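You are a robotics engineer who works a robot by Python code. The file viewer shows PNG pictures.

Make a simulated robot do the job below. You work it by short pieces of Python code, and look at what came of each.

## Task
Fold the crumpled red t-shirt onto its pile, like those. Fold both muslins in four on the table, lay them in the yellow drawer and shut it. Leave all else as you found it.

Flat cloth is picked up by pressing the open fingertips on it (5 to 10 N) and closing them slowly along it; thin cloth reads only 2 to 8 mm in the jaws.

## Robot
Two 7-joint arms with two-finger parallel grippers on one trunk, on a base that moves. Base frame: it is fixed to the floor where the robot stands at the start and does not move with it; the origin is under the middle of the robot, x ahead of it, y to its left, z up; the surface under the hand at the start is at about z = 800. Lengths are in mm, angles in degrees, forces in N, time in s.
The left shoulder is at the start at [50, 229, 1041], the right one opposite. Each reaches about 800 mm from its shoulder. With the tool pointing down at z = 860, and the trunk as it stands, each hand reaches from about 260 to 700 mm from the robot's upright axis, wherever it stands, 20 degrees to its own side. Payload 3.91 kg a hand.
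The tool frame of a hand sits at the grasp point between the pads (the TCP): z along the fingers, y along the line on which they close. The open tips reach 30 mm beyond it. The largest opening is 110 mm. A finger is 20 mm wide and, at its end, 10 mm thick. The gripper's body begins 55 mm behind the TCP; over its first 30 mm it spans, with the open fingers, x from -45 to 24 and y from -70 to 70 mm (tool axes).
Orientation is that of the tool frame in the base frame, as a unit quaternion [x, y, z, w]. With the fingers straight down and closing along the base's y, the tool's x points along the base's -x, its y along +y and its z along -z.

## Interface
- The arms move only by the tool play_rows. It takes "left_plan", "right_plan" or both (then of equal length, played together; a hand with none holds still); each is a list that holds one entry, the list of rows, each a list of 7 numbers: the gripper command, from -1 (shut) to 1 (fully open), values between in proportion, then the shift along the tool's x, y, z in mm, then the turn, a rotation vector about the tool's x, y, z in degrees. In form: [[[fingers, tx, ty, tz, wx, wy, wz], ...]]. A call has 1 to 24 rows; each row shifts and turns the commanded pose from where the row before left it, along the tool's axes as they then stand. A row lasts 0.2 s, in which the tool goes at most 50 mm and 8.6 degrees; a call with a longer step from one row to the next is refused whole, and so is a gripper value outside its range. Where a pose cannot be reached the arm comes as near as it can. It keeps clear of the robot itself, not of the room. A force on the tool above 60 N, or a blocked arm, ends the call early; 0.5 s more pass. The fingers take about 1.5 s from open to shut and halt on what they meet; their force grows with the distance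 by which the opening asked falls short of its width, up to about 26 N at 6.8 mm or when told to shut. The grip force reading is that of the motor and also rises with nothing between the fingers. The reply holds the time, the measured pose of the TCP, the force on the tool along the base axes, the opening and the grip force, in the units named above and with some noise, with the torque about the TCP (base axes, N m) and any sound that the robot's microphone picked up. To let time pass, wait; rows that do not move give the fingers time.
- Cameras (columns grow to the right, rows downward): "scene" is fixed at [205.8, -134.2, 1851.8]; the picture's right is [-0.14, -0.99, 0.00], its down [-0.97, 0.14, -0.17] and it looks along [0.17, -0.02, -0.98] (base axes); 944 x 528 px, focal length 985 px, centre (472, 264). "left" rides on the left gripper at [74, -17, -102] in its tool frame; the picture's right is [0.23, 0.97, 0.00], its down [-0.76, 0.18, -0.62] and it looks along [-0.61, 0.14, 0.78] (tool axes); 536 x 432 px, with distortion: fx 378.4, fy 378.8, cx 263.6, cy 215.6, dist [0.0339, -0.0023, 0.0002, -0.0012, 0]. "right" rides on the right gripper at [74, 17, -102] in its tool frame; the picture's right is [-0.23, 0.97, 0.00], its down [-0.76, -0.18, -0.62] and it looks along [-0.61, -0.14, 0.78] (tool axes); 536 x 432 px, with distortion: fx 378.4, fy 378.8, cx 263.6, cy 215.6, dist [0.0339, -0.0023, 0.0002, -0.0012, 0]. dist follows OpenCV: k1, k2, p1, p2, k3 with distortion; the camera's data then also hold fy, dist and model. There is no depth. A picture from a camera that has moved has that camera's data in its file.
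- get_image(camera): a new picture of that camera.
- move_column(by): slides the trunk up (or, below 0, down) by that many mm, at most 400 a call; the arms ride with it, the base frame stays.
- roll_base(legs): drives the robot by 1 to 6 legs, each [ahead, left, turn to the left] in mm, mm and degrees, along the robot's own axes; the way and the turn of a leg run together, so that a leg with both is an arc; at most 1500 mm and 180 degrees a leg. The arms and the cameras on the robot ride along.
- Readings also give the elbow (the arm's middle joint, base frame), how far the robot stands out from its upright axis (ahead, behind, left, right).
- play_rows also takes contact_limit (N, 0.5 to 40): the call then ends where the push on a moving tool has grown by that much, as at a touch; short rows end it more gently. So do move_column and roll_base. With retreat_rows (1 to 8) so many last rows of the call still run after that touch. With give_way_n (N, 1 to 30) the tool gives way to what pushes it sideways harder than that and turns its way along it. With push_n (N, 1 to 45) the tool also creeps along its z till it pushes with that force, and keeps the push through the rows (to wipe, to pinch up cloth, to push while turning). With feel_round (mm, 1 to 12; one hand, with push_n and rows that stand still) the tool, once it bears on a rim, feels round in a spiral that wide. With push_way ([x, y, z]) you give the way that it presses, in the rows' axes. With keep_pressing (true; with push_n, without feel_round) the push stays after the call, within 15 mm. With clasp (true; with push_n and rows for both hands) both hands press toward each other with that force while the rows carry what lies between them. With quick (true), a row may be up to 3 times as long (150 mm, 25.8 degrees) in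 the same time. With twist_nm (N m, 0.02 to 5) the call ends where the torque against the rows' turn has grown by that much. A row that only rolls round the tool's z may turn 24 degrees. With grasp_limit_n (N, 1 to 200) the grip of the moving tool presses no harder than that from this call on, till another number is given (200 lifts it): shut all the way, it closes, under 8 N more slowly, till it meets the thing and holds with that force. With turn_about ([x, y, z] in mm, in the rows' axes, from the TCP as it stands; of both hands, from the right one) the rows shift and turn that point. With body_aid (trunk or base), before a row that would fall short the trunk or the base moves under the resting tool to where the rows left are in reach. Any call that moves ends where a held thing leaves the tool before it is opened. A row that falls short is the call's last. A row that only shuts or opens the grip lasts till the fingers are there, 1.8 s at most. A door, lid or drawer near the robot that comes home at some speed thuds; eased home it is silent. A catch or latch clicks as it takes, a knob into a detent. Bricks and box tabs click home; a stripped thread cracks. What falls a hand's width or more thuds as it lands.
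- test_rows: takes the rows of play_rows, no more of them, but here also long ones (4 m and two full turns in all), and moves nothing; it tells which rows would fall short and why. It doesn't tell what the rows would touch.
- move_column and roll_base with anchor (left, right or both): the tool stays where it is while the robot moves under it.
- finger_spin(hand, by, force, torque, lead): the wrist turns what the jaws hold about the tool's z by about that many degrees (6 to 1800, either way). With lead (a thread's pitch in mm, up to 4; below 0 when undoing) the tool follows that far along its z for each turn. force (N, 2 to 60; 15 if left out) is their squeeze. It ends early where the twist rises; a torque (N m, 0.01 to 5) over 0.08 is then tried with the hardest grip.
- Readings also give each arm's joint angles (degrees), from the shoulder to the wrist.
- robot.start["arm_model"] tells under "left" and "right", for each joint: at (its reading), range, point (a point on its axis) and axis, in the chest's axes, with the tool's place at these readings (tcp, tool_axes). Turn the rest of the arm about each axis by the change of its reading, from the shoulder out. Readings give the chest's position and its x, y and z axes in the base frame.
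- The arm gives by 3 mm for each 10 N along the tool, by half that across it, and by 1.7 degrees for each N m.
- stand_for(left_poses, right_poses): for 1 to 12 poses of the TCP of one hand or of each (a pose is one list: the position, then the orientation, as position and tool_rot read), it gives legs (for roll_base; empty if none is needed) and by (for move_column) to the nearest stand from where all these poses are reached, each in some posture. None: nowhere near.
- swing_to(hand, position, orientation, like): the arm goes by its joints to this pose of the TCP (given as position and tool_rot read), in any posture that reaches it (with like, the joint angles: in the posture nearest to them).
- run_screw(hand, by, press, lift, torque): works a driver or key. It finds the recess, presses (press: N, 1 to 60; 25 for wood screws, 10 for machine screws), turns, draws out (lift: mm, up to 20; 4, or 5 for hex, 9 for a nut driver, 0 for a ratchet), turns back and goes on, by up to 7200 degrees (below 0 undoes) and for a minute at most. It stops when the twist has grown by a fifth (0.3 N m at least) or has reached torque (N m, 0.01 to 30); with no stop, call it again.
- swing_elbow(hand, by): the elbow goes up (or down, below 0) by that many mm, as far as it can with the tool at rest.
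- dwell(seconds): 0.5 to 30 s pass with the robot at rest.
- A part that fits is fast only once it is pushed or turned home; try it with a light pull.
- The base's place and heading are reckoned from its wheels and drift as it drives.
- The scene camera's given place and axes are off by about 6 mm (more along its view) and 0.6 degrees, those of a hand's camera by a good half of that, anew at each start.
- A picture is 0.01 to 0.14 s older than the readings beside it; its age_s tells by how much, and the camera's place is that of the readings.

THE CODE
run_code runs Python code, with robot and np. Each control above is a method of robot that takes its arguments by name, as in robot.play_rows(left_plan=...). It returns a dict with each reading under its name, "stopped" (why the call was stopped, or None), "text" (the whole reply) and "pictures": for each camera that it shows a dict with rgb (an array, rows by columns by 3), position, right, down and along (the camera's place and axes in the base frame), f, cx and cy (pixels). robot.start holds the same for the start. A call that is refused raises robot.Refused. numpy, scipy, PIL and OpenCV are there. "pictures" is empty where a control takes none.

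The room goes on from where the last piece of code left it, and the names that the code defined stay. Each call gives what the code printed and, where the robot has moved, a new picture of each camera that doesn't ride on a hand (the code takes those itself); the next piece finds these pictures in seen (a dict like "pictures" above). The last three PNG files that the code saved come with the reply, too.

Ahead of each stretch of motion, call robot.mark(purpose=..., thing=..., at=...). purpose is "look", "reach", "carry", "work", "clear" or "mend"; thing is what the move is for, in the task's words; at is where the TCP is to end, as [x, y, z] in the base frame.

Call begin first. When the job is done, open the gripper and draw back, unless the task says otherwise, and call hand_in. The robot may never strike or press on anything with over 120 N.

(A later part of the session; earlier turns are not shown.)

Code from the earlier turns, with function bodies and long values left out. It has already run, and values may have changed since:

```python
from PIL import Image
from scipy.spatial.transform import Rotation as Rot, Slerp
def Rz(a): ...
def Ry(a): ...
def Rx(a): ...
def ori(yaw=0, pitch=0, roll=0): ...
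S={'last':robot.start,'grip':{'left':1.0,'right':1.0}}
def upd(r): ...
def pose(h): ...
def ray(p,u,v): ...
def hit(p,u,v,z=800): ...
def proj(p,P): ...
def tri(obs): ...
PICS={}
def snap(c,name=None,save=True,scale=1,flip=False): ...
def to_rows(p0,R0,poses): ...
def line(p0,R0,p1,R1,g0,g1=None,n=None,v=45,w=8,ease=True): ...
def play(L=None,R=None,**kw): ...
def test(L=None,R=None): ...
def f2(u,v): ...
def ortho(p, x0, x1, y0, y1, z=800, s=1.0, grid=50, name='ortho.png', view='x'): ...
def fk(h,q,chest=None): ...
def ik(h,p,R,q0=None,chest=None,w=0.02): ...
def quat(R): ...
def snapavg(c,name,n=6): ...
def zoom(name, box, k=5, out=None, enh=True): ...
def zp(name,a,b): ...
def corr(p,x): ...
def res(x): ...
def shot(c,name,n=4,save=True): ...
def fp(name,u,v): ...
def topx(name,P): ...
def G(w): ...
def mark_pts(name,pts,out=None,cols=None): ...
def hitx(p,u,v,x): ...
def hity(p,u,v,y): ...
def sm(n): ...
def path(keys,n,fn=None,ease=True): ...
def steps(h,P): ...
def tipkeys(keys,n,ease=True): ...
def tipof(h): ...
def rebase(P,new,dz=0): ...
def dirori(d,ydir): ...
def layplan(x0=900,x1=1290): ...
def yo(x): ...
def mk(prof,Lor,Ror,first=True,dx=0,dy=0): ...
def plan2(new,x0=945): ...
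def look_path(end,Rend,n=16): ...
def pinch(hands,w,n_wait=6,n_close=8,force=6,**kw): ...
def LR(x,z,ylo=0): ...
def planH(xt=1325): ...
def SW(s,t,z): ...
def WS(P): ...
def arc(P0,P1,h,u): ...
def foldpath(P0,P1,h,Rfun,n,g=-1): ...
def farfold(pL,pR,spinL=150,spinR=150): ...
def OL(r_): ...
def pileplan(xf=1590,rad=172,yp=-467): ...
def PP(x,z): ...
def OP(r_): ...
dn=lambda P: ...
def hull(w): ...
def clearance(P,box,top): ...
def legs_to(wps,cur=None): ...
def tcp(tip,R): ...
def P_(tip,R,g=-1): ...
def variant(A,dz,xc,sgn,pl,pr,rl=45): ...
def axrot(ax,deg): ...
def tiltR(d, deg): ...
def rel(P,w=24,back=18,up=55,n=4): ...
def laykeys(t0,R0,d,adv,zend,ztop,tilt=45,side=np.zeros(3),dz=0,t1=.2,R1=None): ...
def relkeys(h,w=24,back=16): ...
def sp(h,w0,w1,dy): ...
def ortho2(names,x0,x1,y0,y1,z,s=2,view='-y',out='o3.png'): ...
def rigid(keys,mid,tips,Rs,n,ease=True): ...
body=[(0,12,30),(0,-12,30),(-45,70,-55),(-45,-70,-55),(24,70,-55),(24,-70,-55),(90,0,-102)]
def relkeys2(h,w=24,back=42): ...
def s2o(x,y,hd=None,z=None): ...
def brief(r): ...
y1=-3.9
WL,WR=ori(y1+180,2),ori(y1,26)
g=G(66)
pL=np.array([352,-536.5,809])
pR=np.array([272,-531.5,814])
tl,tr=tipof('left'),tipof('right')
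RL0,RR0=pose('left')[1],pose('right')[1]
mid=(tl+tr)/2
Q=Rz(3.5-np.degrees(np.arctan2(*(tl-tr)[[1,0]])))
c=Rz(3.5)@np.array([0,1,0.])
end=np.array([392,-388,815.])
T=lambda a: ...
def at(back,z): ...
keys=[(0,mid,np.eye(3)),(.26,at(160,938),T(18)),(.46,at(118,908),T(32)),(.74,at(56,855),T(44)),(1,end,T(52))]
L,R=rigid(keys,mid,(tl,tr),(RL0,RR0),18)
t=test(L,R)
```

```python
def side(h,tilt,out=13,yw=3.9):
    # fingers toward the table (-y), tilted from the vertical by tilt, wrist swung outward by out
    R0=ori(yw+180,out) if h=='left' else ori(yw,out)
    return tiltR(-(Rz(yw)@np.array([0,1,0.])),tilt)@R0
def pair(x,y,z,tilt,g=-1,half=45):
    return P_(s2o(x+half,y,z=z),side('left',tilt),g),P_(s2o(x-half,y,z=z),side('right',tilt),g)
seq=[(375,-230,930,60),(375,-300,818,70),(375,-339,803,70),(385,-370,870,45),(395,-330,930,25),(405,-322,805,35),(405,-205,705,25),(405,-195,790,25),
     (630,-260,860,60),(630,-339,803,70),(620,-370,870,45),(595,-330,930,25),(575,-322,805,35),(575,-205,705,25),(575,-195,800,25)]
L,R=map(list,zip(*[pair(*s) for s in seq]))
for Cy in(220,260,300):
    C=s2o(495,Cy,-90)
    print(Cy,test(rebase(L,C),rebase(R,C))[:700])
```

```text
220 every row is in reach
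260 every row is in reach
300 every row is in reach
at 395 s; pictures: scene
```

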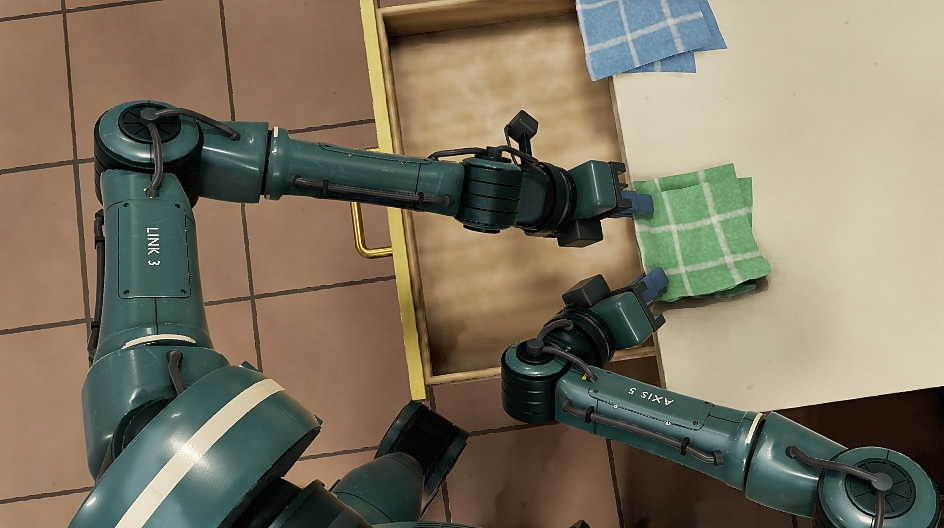

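```python
C=s2o(495,260,-90)
tL,tR=pair(380,-235,925,58,G(60),half=55)
tL,tR=rebase([tL],C)[0],rebase([tR],C)[0]
l0,Lk=relkeys2('left',back=36);r0,Rk=relkeys2('right',back=36)
def fin(P): return P[0]+30*P[1][:,2]
print(fin(tL),fin(tR))
for K,P in((Lk,tL),(Rk,tR)):
    Rm=Slerp([0,1],Rot.from_matrix([K[-1][2],P[1]]))(0.15).as_matrix()
    K+=[(.48,np.array([*(K[-1][1][:2]*.9+fin(P)[:2]*.1),905]),Rm,G(40)),(1,fin(P),P[1],G(60))]
L=l0+tipkeys(Lk,15);R=r0+tipkeys(Rk,15)
t=test(L,R);print(t,steps('left',L),steps('right',R))
if 'every row' in t and max(steps('right',R)[1],steps('left',L)[1])<8.6:
    robot.mark(purpose='clear',thing='green muslin',at=list(L[-1][0].round()))
    r=play(L,R);brief(r)
    shot('scene','s78',save=False)
print(legs_to([s2o(-10,10,-46),s2o(130,200,-62),C]))
```

```text
[ 335.1 -495.7  925. ] [ 261.5 -577.5  925. ]
every row is in reach (np.float64(29.7), np.float64(4.3)) (np.float64(39.8), np.float64(4.2))
t=399.8 stopped=None
 left: p=[320.4, -474.4, 940.7] F=[-0.4, 0.1, -0.3] w=59.8 gf=0.0 J=[39.8, 12.0, -70.0, 109.2, -8.8, -79.6, -20.8]
 right: p=[237.5, -565.4, 939.9] F=[0.3, 0.5, 0.2] w=59.0 gf=0.0 J=[89.9, 54.6, -124.1, 127.5, -1.8, -54.7, 20.0]
 base=[7.4, -119.9, -42.0] chest=[4.4, -120.4, 1189.9] {'stops so far': 1}
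[[-72.2477178907028, 23.451747776045206, -0.10000000000000142], [-71.6558948543338, 225.67413494589312, -16.0], [30.385205169123818, 372.3675766641194, -27.999999999999993]]
at 400 s; pictures: scene
```

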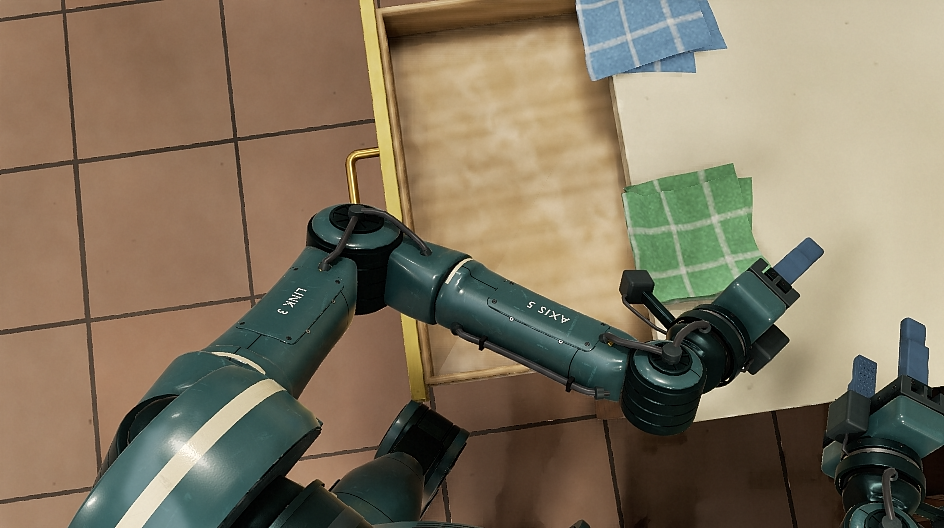

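```python
robot.mark(purpose='reach',thing='green muslin',at=list(s2o(435,-210,z=940).round()))
r=upd(robot.roll_base(legs=legs_to([s2o(-30,60,-45.9),C])));brief(r)
shot('right','r79');shot('left','l79');shot('scene','s79',save=False)
```

```text
t=406.0 stopped=None
 left: p=[442.4, -244.0, 940.5] F=[-0.4, 0.3, -0.2] w=59.8 gf=0.1 J=[39.8, 12.0, -70.0, 109.0, -8.8, -79.5, -20.8]
 right: p=[320.1, -256.1, 940.4] F=[0.2, 0.4, 0.3] w=59.0 gf=0.0 J=[89.9, 54.6, -124.1, 127.6, -1.8, -54.9, 20.0]
 base=[441.3, 231.5, -83.9] chest=[441.6, 231.4, 1190.1] {'stops so far': 1}
at 406 s; pictures: scene, r79.png, l79.png
```

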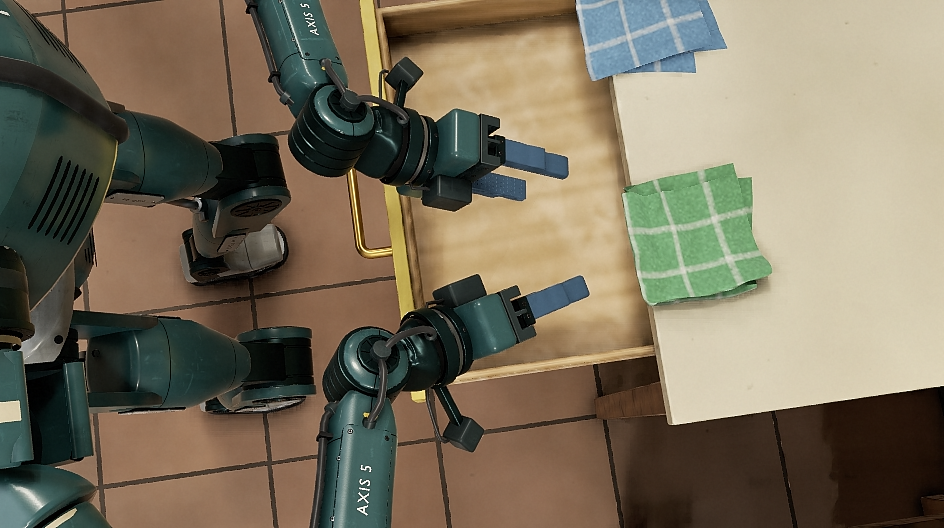

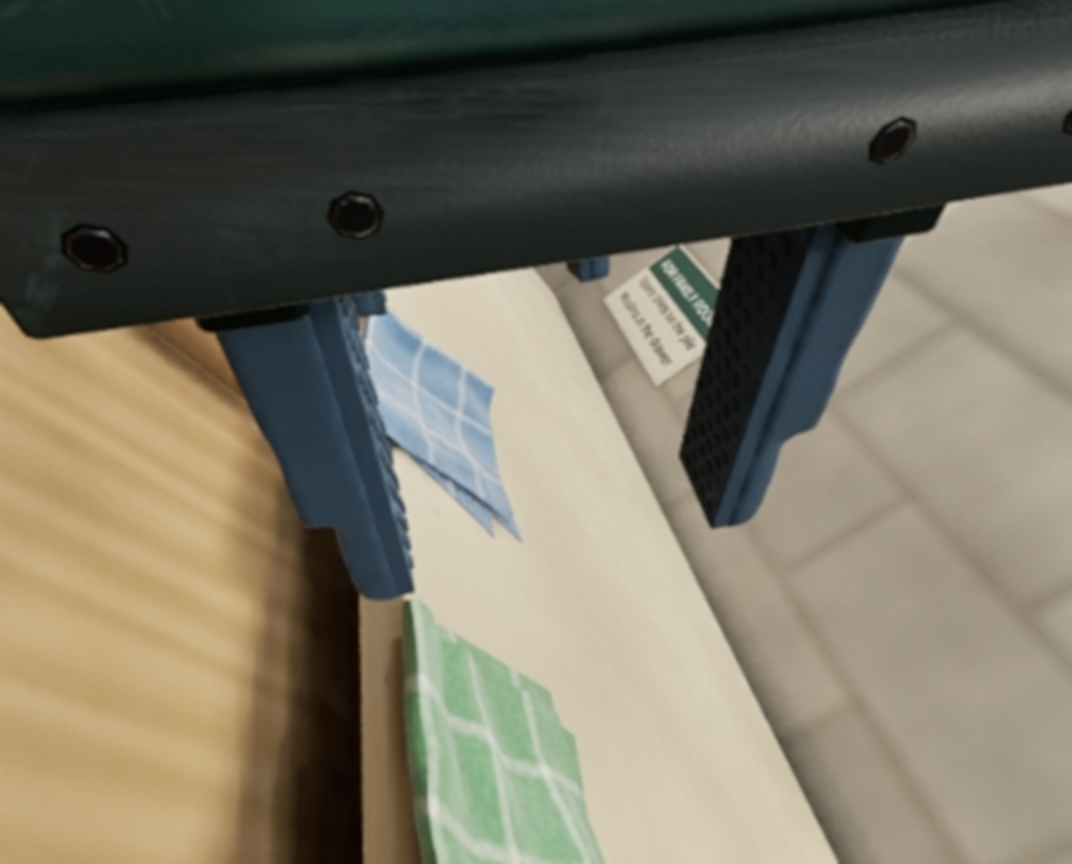

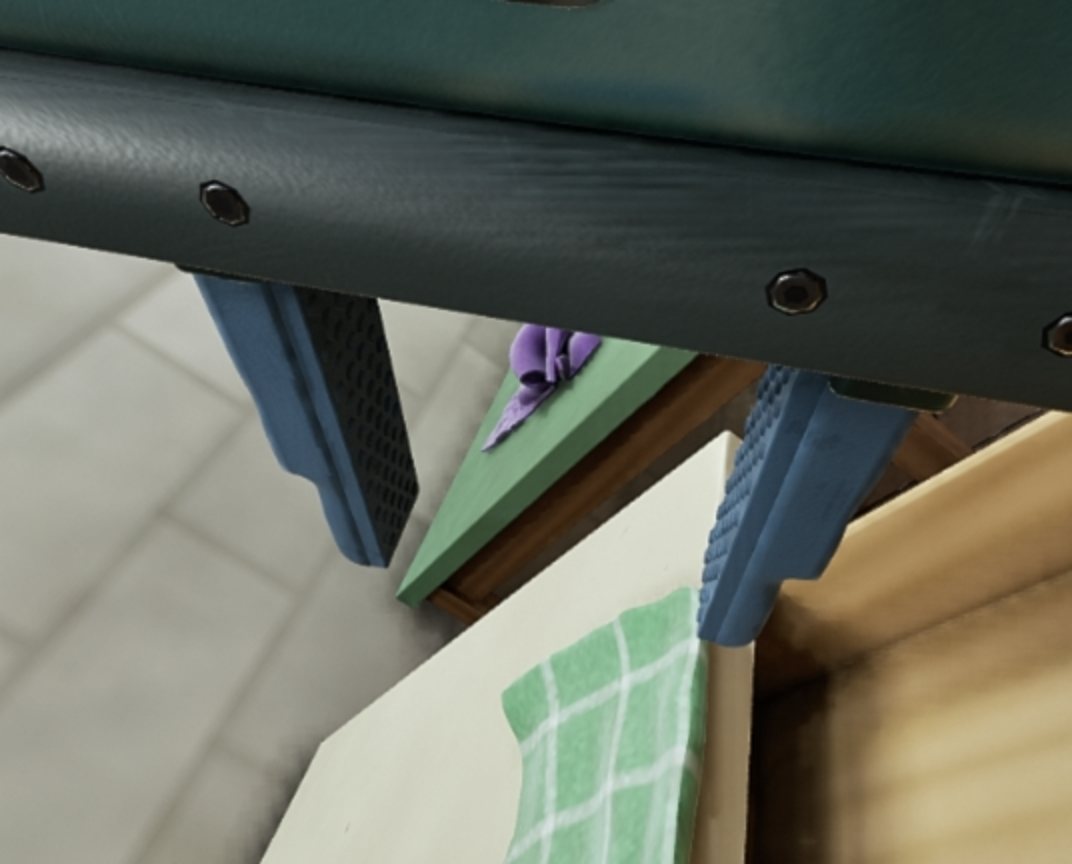

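```python
print('corner',hit(*fp('l79',728,432),799).round(1),'back corner',hit(*fp('l79',321,743),799).round())
print('edge l',[hit(*fp('l79',u,v),799).round(1).tolist() for u,v in[(728,440),(706,700),(700,860)]])
print('edge r',[hit(*fp('r79',u,v),799).round(1).tolist() for u,v in[(405,640),(415,860)]])
print('blue corners r',[hit(*fp('r79',u,v),800).round(1).tolist() for u,v in[(494,537),(522,543)]])
print('scene',[hit(PICS['s79'],u,v,800).round(1).tolist() for u,v in[(670,424),(695,72),(726,48),(610,80),(624,185),(655,310)]])
for h,uv in(('left',(568,168)),('right',(586,286))):
    p,Rr=pose(h);s=np.sign(Rr[2,1]);q=p+Rr@np.array([0,s*35,30]);print(h,q.round(1),hit(PICS['s79'],*uv,q[2]).round(1))
for a,b in [((488,737),(611,787)),((540,770),(551,823))]:
    q=tri([fp('r79',*a),fp('l79',*b)]);print(a,b,q[0].round(),round(q[1][0],1))
ortho2(['r79','l79'],280,520,-540,-330,803,2.5)
Image.fromarray(PICS['s79']['rgb']).crop((560,0,800,330)).resize((960,1320),Image.BICUBIC).save('z.png')
```

```text
corner [ 197.8 -394.8  799. ] back corner [  237. -1030.   799.]
edge l [[205.5, -393.5, 799.0], [369.5, -379.1, 799.0], [429.4, -370.5, 799.0]]
edge r [[441.6, -379.5, 799.0], [350.8, -383.9, 799.0]]
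blue corners r [[577.9, -463.3, 800.0], [601.3, -498.5, 800.0]]
scene [[190.1, -342.7, 800.0], [570.3, -439.1, 800.0], [593.3, -478.8, 800.0], [574.5, -343.1, 800.0], [452.7, -338.3, 800.0], [311.5, -348.0, 800.0]]
left [ 440.5 -287.8  954.8] [ 440.1 -258.8  954.8]
right [ 331.6 -298.4  954.6] [ 326.9 -257.5  954.6]
(488, 737) (611, 787) [ 404. -414.  812.] 0.7
(540, 770) (551, 823) [ 410. -457.  809.] 0.0
at 406 s; pictures: o3.png, z.png
```

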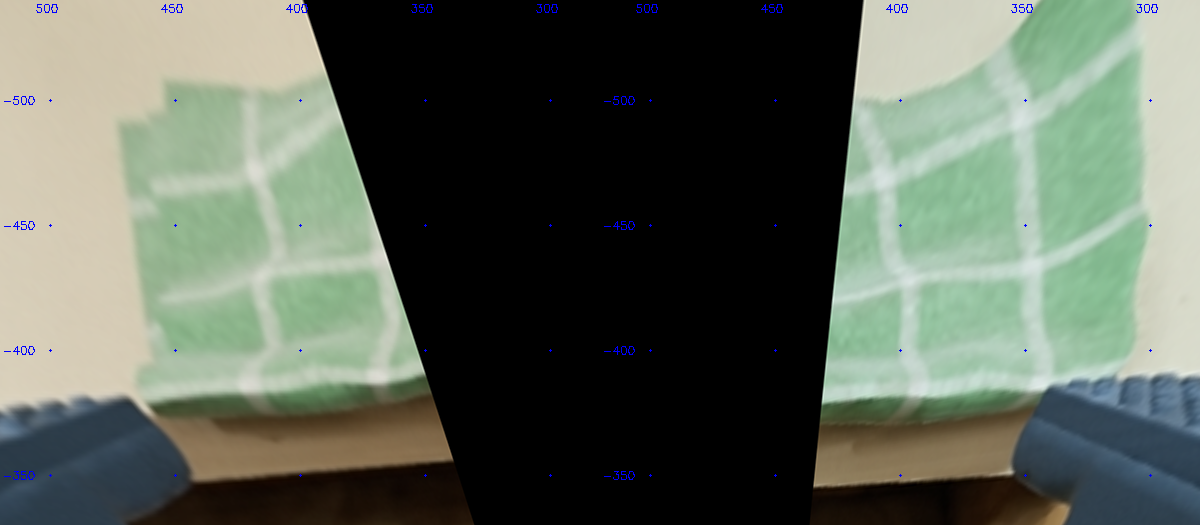

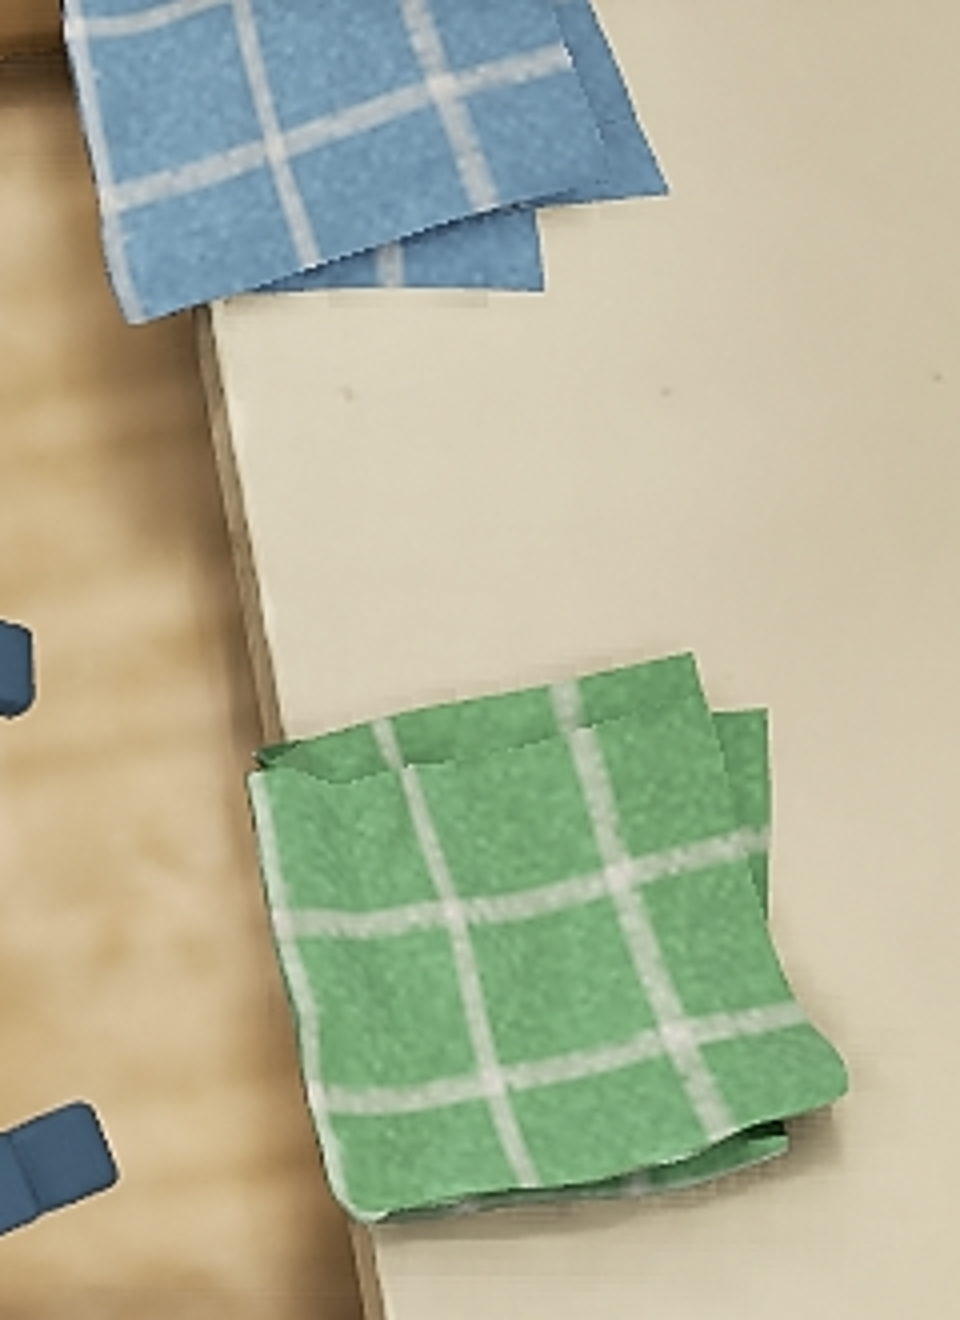

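```python
YW=4.0;ex=Rz(YW)@np.array([1,0,0.]);ey=Rz(YW)@np.array([0,1,0.])
E0=np.array([197.8,-394.8,0])
def E(a,b,z): return E0+ex*a+ey*b+[0,0,z]      # a along the table's front edge from its corner, b out from the edge
def Ec(p): return np.array([(p-E0)@ex,(p-E0)@ey,p[2]])
print('face',[Ec(hit(*fp(n,u,v),770)).round(1).tolist() for n,u,v in[('r79',361,620),('r79',364,860),('l79',754,660),('l79',745,860)]])
def up_pose(h,a,b,z,tilt,w,out=13,g=None):
    """pose with the upper finger's inner tip edge at E(a,b,z)"""
    Rr=side(h,tilt,out,YW);u=Rr[:,1]*np.sign(Rr[2,1])
    return (E(a,b,z)-u*w/2,Rr,G(w) if g is None else g)
def upper(h):
    p,Rr=pose(h);u=Rr[:,1]*np.sign(Rr[2,1]);return Ec(tipof(h)+u*S['last'][h+'_width']/2)
print(upper('left'),upper('right'))
ac=193;Ls=[]
for h,s in(('left',1),('right',-1)):
    a=ac+s*44
    K=[(0,tipof(h),pose(h)[1],G(60)),(.55,*up_pose(h,a,12,848,50,60)),(.8,*up_pose(h,a,-14,828,50,60)),(1,*up_pose(h,a,-18,811,50,60))]
    Ls.append(tipkeys(K,10))
L,R=Ls
t=test(L,R);print(t,steps('left',L),steps('right',R))
if 'every row' in t:
    robot.mark(purpose='reach',thing='green muslin',at=list(L[-1][0].round()))
    r=play(L,R);brief(r);print(upper('left'),upper('right'))
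    shot('right','r80');shot('left','l80');shot('scene','s80',save=False)
```

```text
face [[276.6, -6.2, 770.0], [167.8, -7.1, 770.0], [134.0, -2.2, 770.0], [218.1, -2.6, 770.0]]
[249.4  92.5 950.5] [140.   89.7 949.9]
every row is in reach (np.float64(29.6), np.float64(1.8)) (np.float64(29.0), np.float64(1.8))
t=408.4 stopped=None
 left: p=[438.8, -354.4, 806.4] F=[-0.2, 0.1, 0.0] w=59.8 gf=0.1 J=[43.3, 2.6, -68.8, 66.1, 0.6, -47.8, -23.8]
 right: p=[338.0, -361.7, 806.9] F=[0.4, 0.3, 0.1] w=59.0 gf=0.1 J=[76.1, 35.4, -120.9, 87.7, 2.0, -34.9, 25.5]
 base=[440.9, 231.4, -83.9] chest=[441.0, 231.1, 1190.7] {'stops so far': 1}
[236.4 -18.1 810.4] [148.9 -18.1 810.7]
at 408 s; pictures: scene, r80.png, l80.png
```

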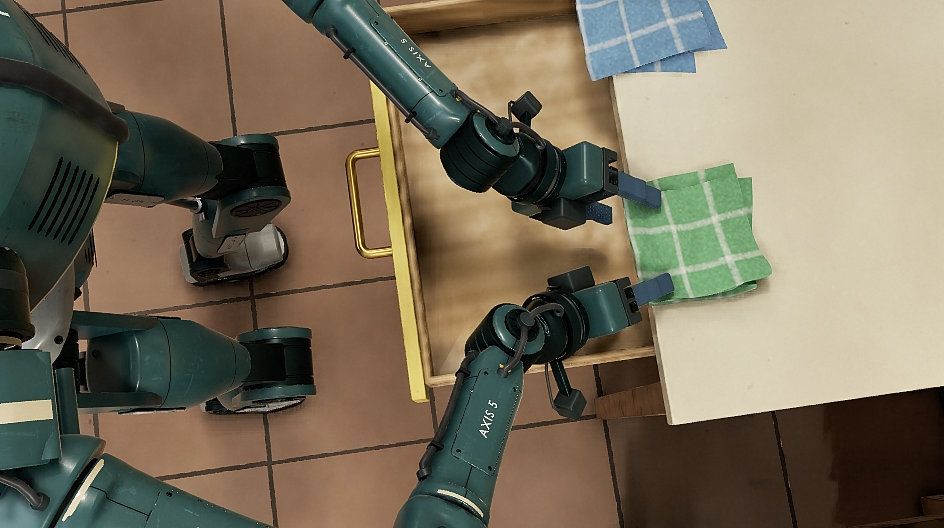

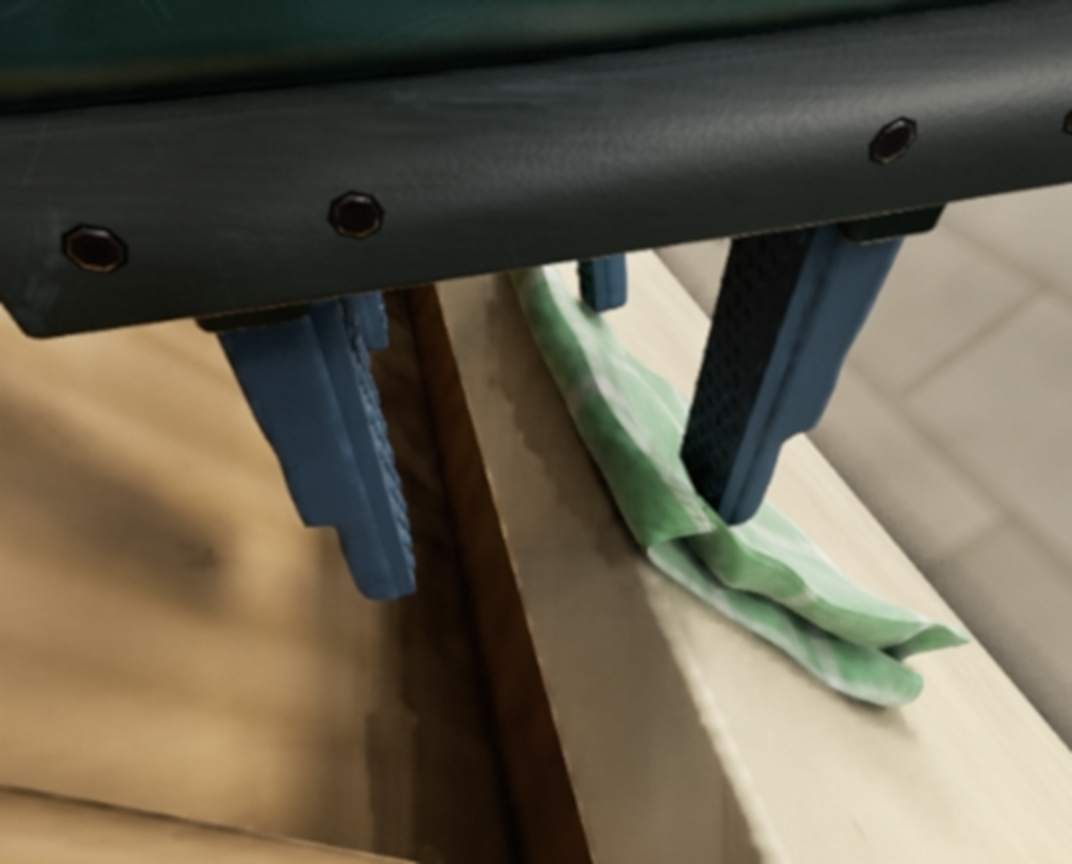

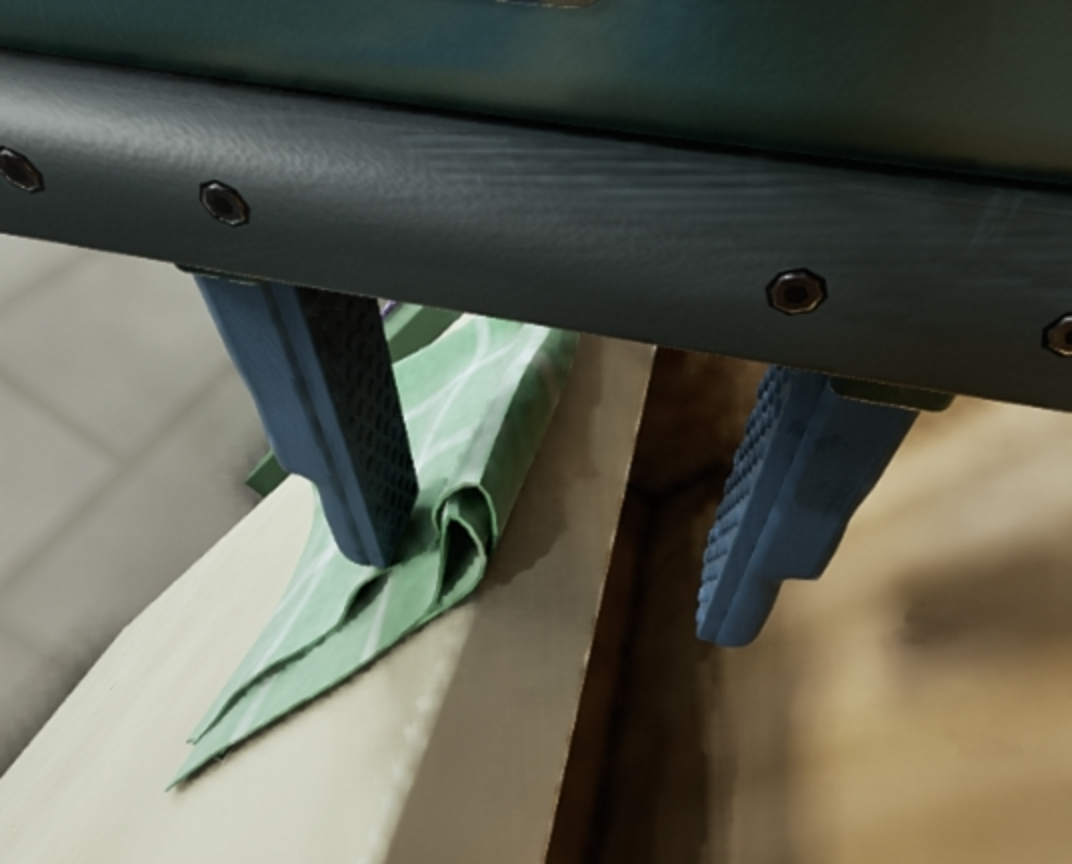

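```python
def prof(obs):
    A=[];b=[]
    for n,u,v in obs:
        o,d=ray(*fp(n,u,v));o2=np.array([(o-E0)@ey,o[2]]);d2=np.array([d@ey,d[2]]);nn=np.array([-d2[1],d2[0]])/np.linalg.norm(d2);A.append(nn);b.append(nn@o2)
    x=np.linalg.lstsq(np.array(A),np.array(b),rcond=None)[0];return x.round(1),(np.array(A)@x-np.array(b)).round(1)
print('lower edge L',prof([('l79',754,660),('l79',745,860),('l80',655,348),('l80',548,862)]))
print('lower edge R',prof([('r79',361,620),('r79',364,860),('r80',436,286),('r80',592,860)]))
print('top edge L',[Ec(hit(*fp('l80',u,v),799)).round(1).tolist() for u,v in[(465,630),(388,860)]],'R',[Ec(hit(*fp('r80',u,v),799)).round(1).tolist() for u,v in[(660,610),(772,860)]])
def profa(obs):
    A=[];b=[]
    for o,d in obs:
        o2=np.array([(o-E0)@ex,o[2]]);d2=np.array([d@ex,d[2]]);nn=np.array([-d2[1],d2[0]])/np.linalg.norm(d2);A.append(nn);b.append(nn@o2)
    x=np.linalg.lstsq(np.array(A),np.array(b),rcond=None)[0];return x.round(1),(np.array(A)@x-np.array(b)).round(1)
def sray(n,u,v):
    o,d=ray(PICS[n],u,v);return E(o[0]-190.1,o[1]+342.7,o[2]),Rz(YW)@d
print('floor seam -x',profa([ray(*fp('l79',1060,577)),ray(*fp('l79',780,690)),ray(*fp('l80',700,468)),sray('s79',640,347)]))
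print('rim -x inner',profa([ray(*fp('l79',1065,418)),ray(*fp('l79',860,530)),ray(*fp('r80',10,787)),ray(*fp('r80',400,858))]))
for z in(685,695,760,770):print(z,[Ec(sray('s79',u,v)[0]+sray('s79',u,v)[1]*(z-sray('s79',u,v)[0][2])/sray('s79',u,v)[1][2]).round().tolist() for u,v in[(432,375),(392,38),(383,12),(412,398),(424,398),(349,160),(358,250)]])
```

```text
lower edge L (array([  3.6, 775.5]), array([-0.1,  0.1,  0.1, -0.1]))
lower edge R (array([ -6.3, 770.2]), array([-0.2,  0.4, -1.1,  0.9]))
top edge L [[261.7, -1.1, 799.0], [299.1, 1.5, 799.0]] R [[120.4, -5.5, 799.0], [79.2, -6.5, 799.0]]
floor seam -x (array([ 91. , 701.1]), array([-1.2,  0.9,  0.2,  0.1]))
rim -x inner (array([ 88.5, 766.5]), array([-0.2,  0.2,  0.2, -0.2]))
685 [[94.0, 245.0, 685.0], [518.0, 238.0, 685.0], [554.0, 245.0, 685.0], [71.0, 272.0, 685.0], [69.0, 258.0, 685.0], [368.0, 310.0, 685.0], [255.0, 313.0, 685.0]]
695 [[93.0, 245.0, 695.0], [514.0, 238.0, 695.0], [549.0, 245.0, 695.0], [70.0, 271.0, 695.0], [68.0, 257.0, 695.0], [365.0, 310.0, 695.0], [253.0, 312.0, 695.0]]
760 [[89.0, 243.0, 760.0], [486.0, 236.0, 760.0], [519.0, 243.0, 760.0], [67.0, 268.0, 760.0], [65.0, 255.0, 760.0], [346.0, 304.0, 760.0], [240.0, 306.0, 760.0]]
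770 [[88.0, 242.0, 770.0], [481.0, 236.0, 770.0], [515.0, 242.0, 770.0], [67.0, 267.0, 770.0], [65.0, 254.0, 770.0], [343.0, 303.0, 770.0], [238.0, 305.0, 770.0]]
at 408 s; pictures: none, as the robot has not moved
```

```python
BO={'left':2.0,'right':-6.0}
L=tipkeys([(0,tipof('left'),pose('left')[1],G(60)),(1,*up_pose('left',233,BO['left']-16,807,50,60))],2,ease=False)
R=tipkeys([(0,tipof('right'),pose('right')[1],G(60)),(1,*up_pose('right',153,BO['right']-16,807,50,60))],2,ease=False)
robot.mark(purpose='work',thing='green muslin',at=list((L[-1][0]+ey*14).round()))
r=play(L,R);print(upper('left'),upper('right'),r['left_wrist_force'],r['right_wrist_force'])
def dragrows(h,dist,n,w,nw=4):
    s=pose(h)[1].T@(ey*dist/n)
    return [[G(w),0,0,0,0,0,0]]*nw+[[G(w),*map(float,s),0,0,0]]*n
r=upd(robot.play_rows(left_plan=[dragrows('left',17,4,60)],right_plan=[dragrows('right',17,4,60)],push_n=3));brief(r);print(upper('left'),upper('right'))
shot('right','r81');shot('left','l81');shot('scene','s81',save=False)
```

```text
[233.5 -13.8 807.1] [152.3 -21.8 806. ] [-0.3, -0.2, 0.0] [0.2, 0.6, 0.7]
t=411.2 stopped=None
 left: p=[432.2, -340.3, 800.4] F=[0.1, -0.9, 4.0] w=60.7 gf=2.2 J=[41.2, 2.6, -69.2, 67.9, -2.7, -48.7, -21.9]
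 right: p=[343.2, -355.1, 800.4] F=[0.5, -1.1, 4.2] w=59.6 gf=2.2 J=[74.1, 34.9, -119.9, 87.7, 0.0, -36.4, 26.1]
 base=[440.9, 231.4, -83.9] chest=[440.9, 231.6, 1190.3] {'stops so far': 1}
[230.9  -3.8 805.3] [154.6 -12.  804.8]
at 411 s; pictures: scene, r81.png, l81.png
```

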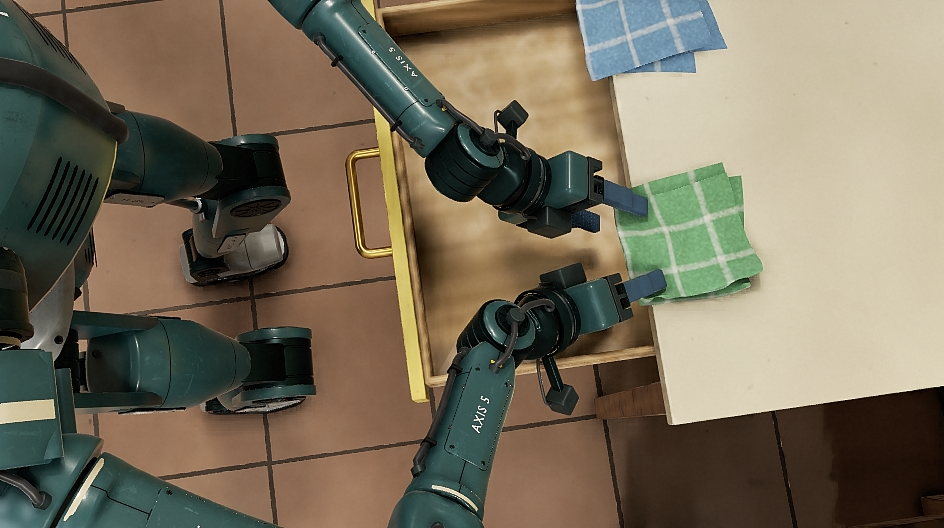

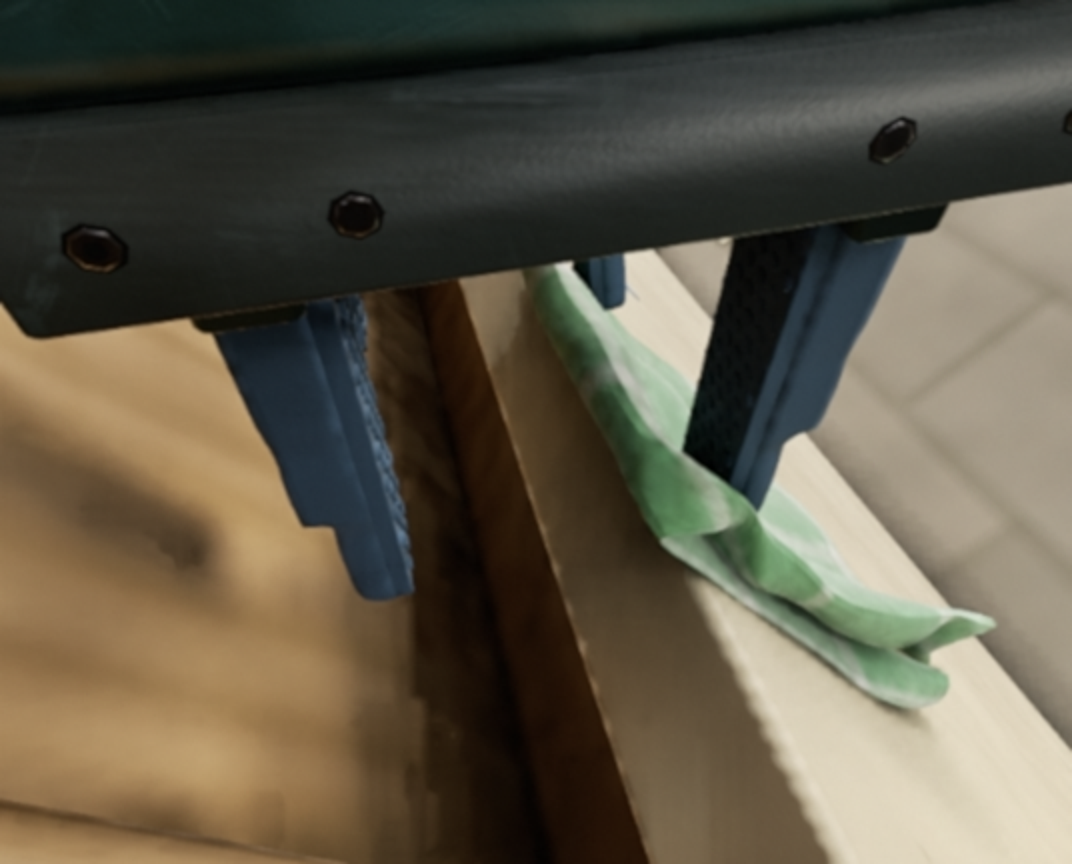

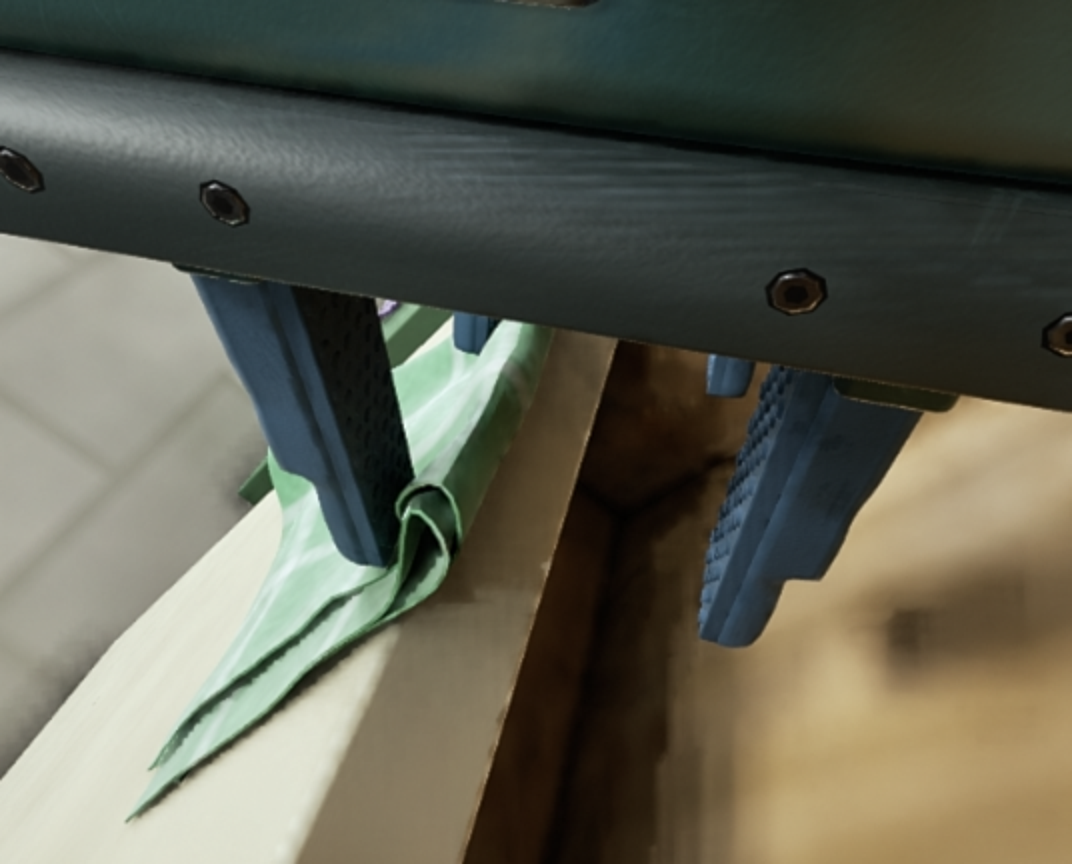

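```python
def clamp(h,a,b0,z0,b1,z1,w0,tilt0,tilt1,n=7,out=13):
    P=[]
    for i in range(1,n+1):
        s=i/n;w=w0*(1-s)+3*s;p,Rr,g=up_pose(h,a,BO[h]+b0+(b1-b0)*min(1,s*1.6),z0+(z1-z0)*min(1,s*3),tilt0+(tilt1-tilt0)*s,w,out)
        P.append((p-30*Rr[:,2],Rr,G(w0*(1-s))))
    return P+[(P[-1][0],P[-1][1],-1)]*2
L=clamp('left',231,-5.8,805.3,-1,807.3,60,50,52);R=clamp('right',154.6,-6,804.8,-1,806.8,60,50,52)
print(steps('left',L),steps('right',R),test(L,R))
robot.mark(purpose='reach',thing='green muslin',at=list(L[-1][0].round()))
r=play(L,R);brief(r);print(upper('left'),upper('right'))
shot('right','r82');shot('left','l82');shot('scene','s82',save=False)
```

```text
(np.float64(4.8), np.float64(0.4)) (np.float64(4.2), np.float64(0.3)) every row is in reach
t=413.1 stopped=None
 left: p=[433.0, -351.2, 824.0] F=[-0.9, 1.3, 3.7] w=4.0 gf=10.6 J=[43.0, 3.0, -68.3, 69.3, -1.3, -49.3, -23.1]
 right: p=[344.5, -364.6, 823.8] F=[-0.5, 5.0, 7.3] w=4.2 gf=25.6 J=[76.8, 35.6, -119.7, 89.2, 2.2, -36.7, 24.1]
 base=[440.9, 231.5, -83.9] chest=[440.7, 232.4, 1190.4] {'left_mean force': [-0.88, 1.4, 3.81], 'right_mean force': [-0.31, 5.12, 6.06], 'stops so far': 1}
[230.7   2.9 807.6] [155.2  -4.4 807.4]
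at 413 s; pictures: scene, r82.png, l82.png
```

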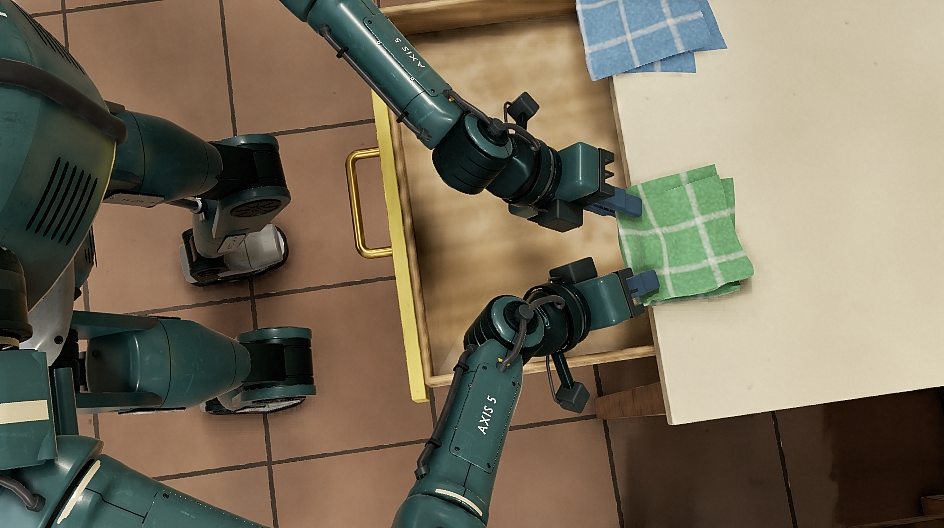

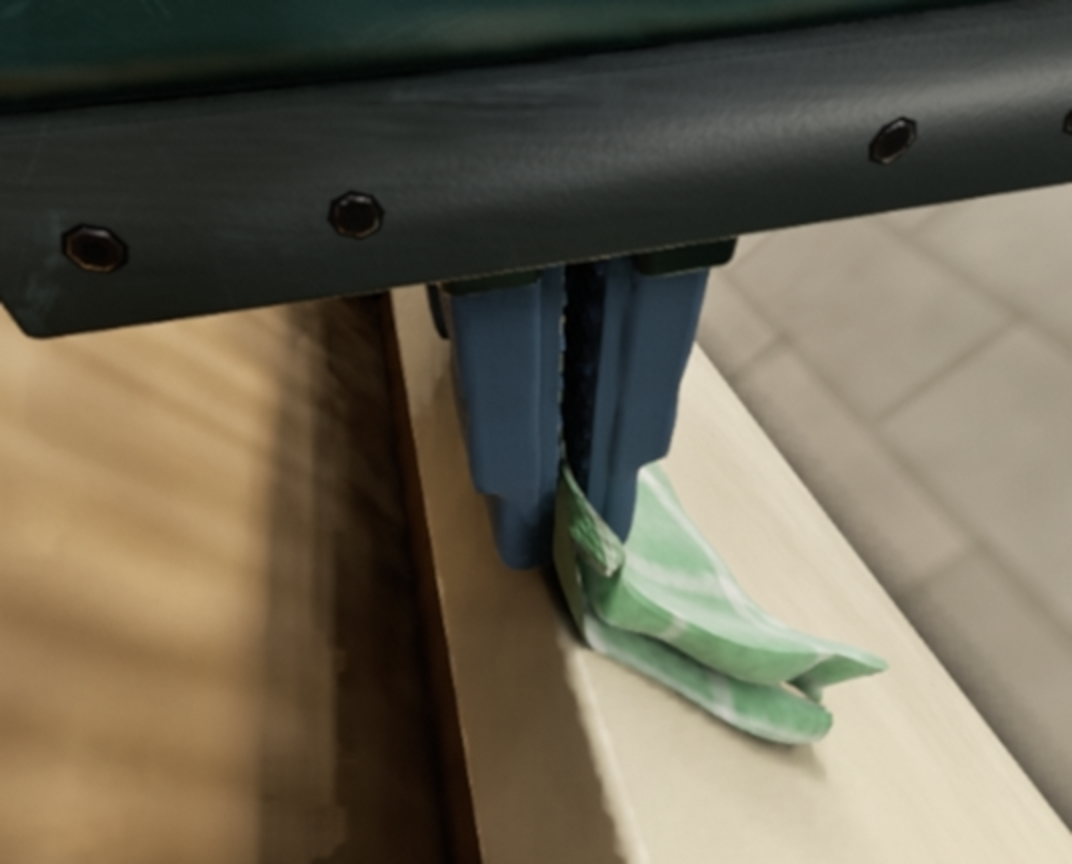

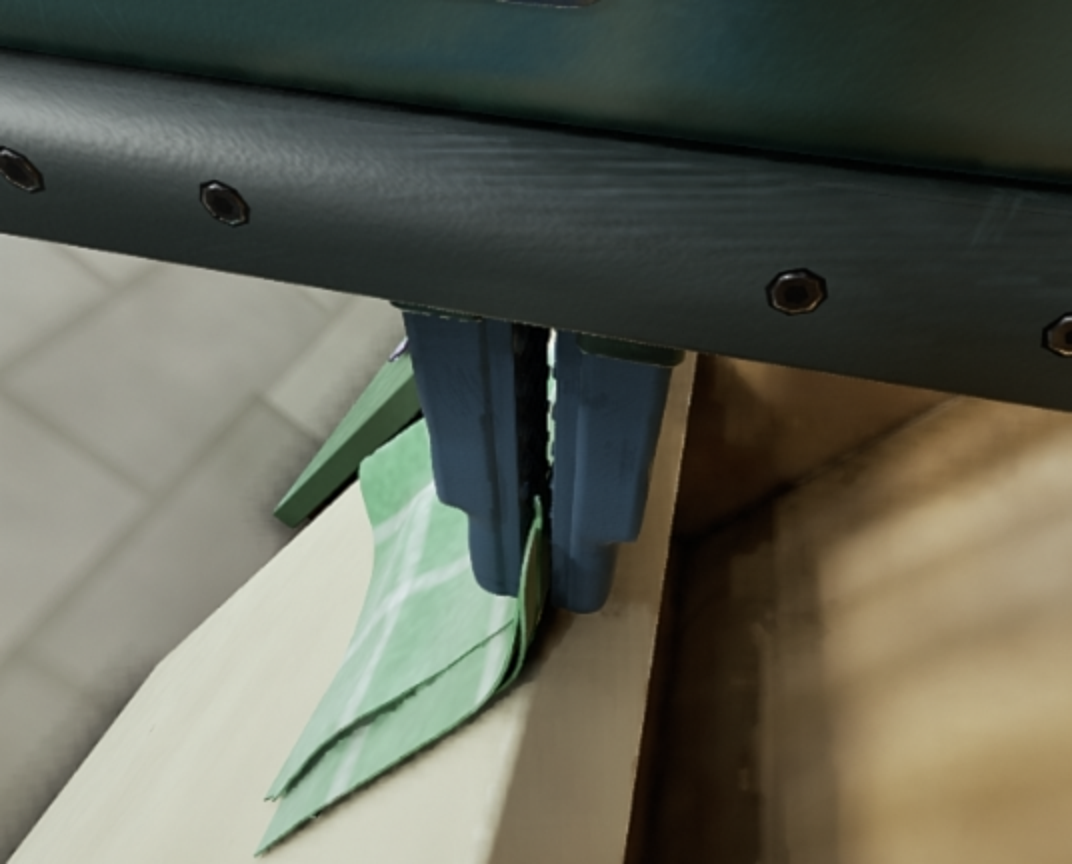

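```python
def carry(ac,seq,n):
    tl,tr=tipof('left'),tipof('right');out=[]
    half=((tl-tr)@ex)/2
    for h,s in(('left',1),('right',-1)):
        t0=tipof(h);e0=Ec(t0);K=[(0,t0,pose(h)[1],-1)]
        for t,f,b,z,tilt in seq:
            K.append((t,E(e0[0]*(1-f)+(ac+s*half)*f,b+BO[h],z),side(h,tilt,13,YW),-1))
        out.append(tipkeys(K,n))
    return out
def box_pts(w=0):
    P=[(x,y,z) for x in(-24,24) for y in(-62,62) for z in np.linspace(-55,-115,7)]+[(-45,y,z) for y in(-20,20) for z in(-55,-85)]
    P+=[(x,s*(w/2+t),z) for x in(-10,10) for s in(-1,1) for t,z in((10,30),(14,5),(22,-50))]+[(x,y,z) for x in(60,92) for y in(-34,34) for z in(-88,-118)]
    return np.array(P,float)
def drawer_gap(P,h,w=0):
    m=1e9
    for p,Rr,_ in P:
        for q in box_pts(w):
            a,b,z=Ec(p+Rr@q);b-=BO[h]
            d_front=np.hypot(max(0,238-b),max(0,z-768)); d_s1=np.hypot(max(0,a-92),max(0,z-768)); d_s2=np.hypot(max(0,500-a),max(0,z-768))
            m=min(m,d_front,d_s1,d_s2,z-700)
    return round(m,1)
seq=[(.16,0,16,862,40),(.32,.6,48,903,28),(.43,1,50,868,28),(.58,1,28,812,32),(.79,1,77,764,32),(1,1,130,719,27)]
L,R=carry(200,seq,24)
print(steps('left',L),steps('right',R),drawer_gap(L,'left'),drawer_gap(R,'right'));t=test(L,R);print(t)
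if 'every row' in t:
    robot.mark(purpose='carry',thing='green muslin',at=list(L[-1][0].round()))
    r=play(L[:14],R[:14]);brief(r)
    shot('right','r83');shot('left','l83');shot('scene','s83',save=False)
```

```text
(np.float64(19.7), np.float64(3.3)) (np.float64(19.7), np.float64(3.3)) 12.5 12.5
every row is in reach
t=416.4 stopped=None
 left: p=[439.1, -333.8, 832.4] F=[-0.4, 0.3, 0.1] w=3.4 gf=9.6 J=[47.8, 2.3, -63.4, 69.7, 24.5, -64.4, -36.2]
 right: p=[349.9, -349.0, 831.2] F=[0.4, 0.3, 0.3] w=2.7 gf=25.9 J=[86.8, 33.0, -123.7, 88.3, 49.7, -31.7, -5.7]
 base=[440.9, 231.4, -83.9] chest=[440.8, 231.3, 1190.5] {'stops so far': 1}
at 417 s; pictures: scene, r83.png, l83.png
```

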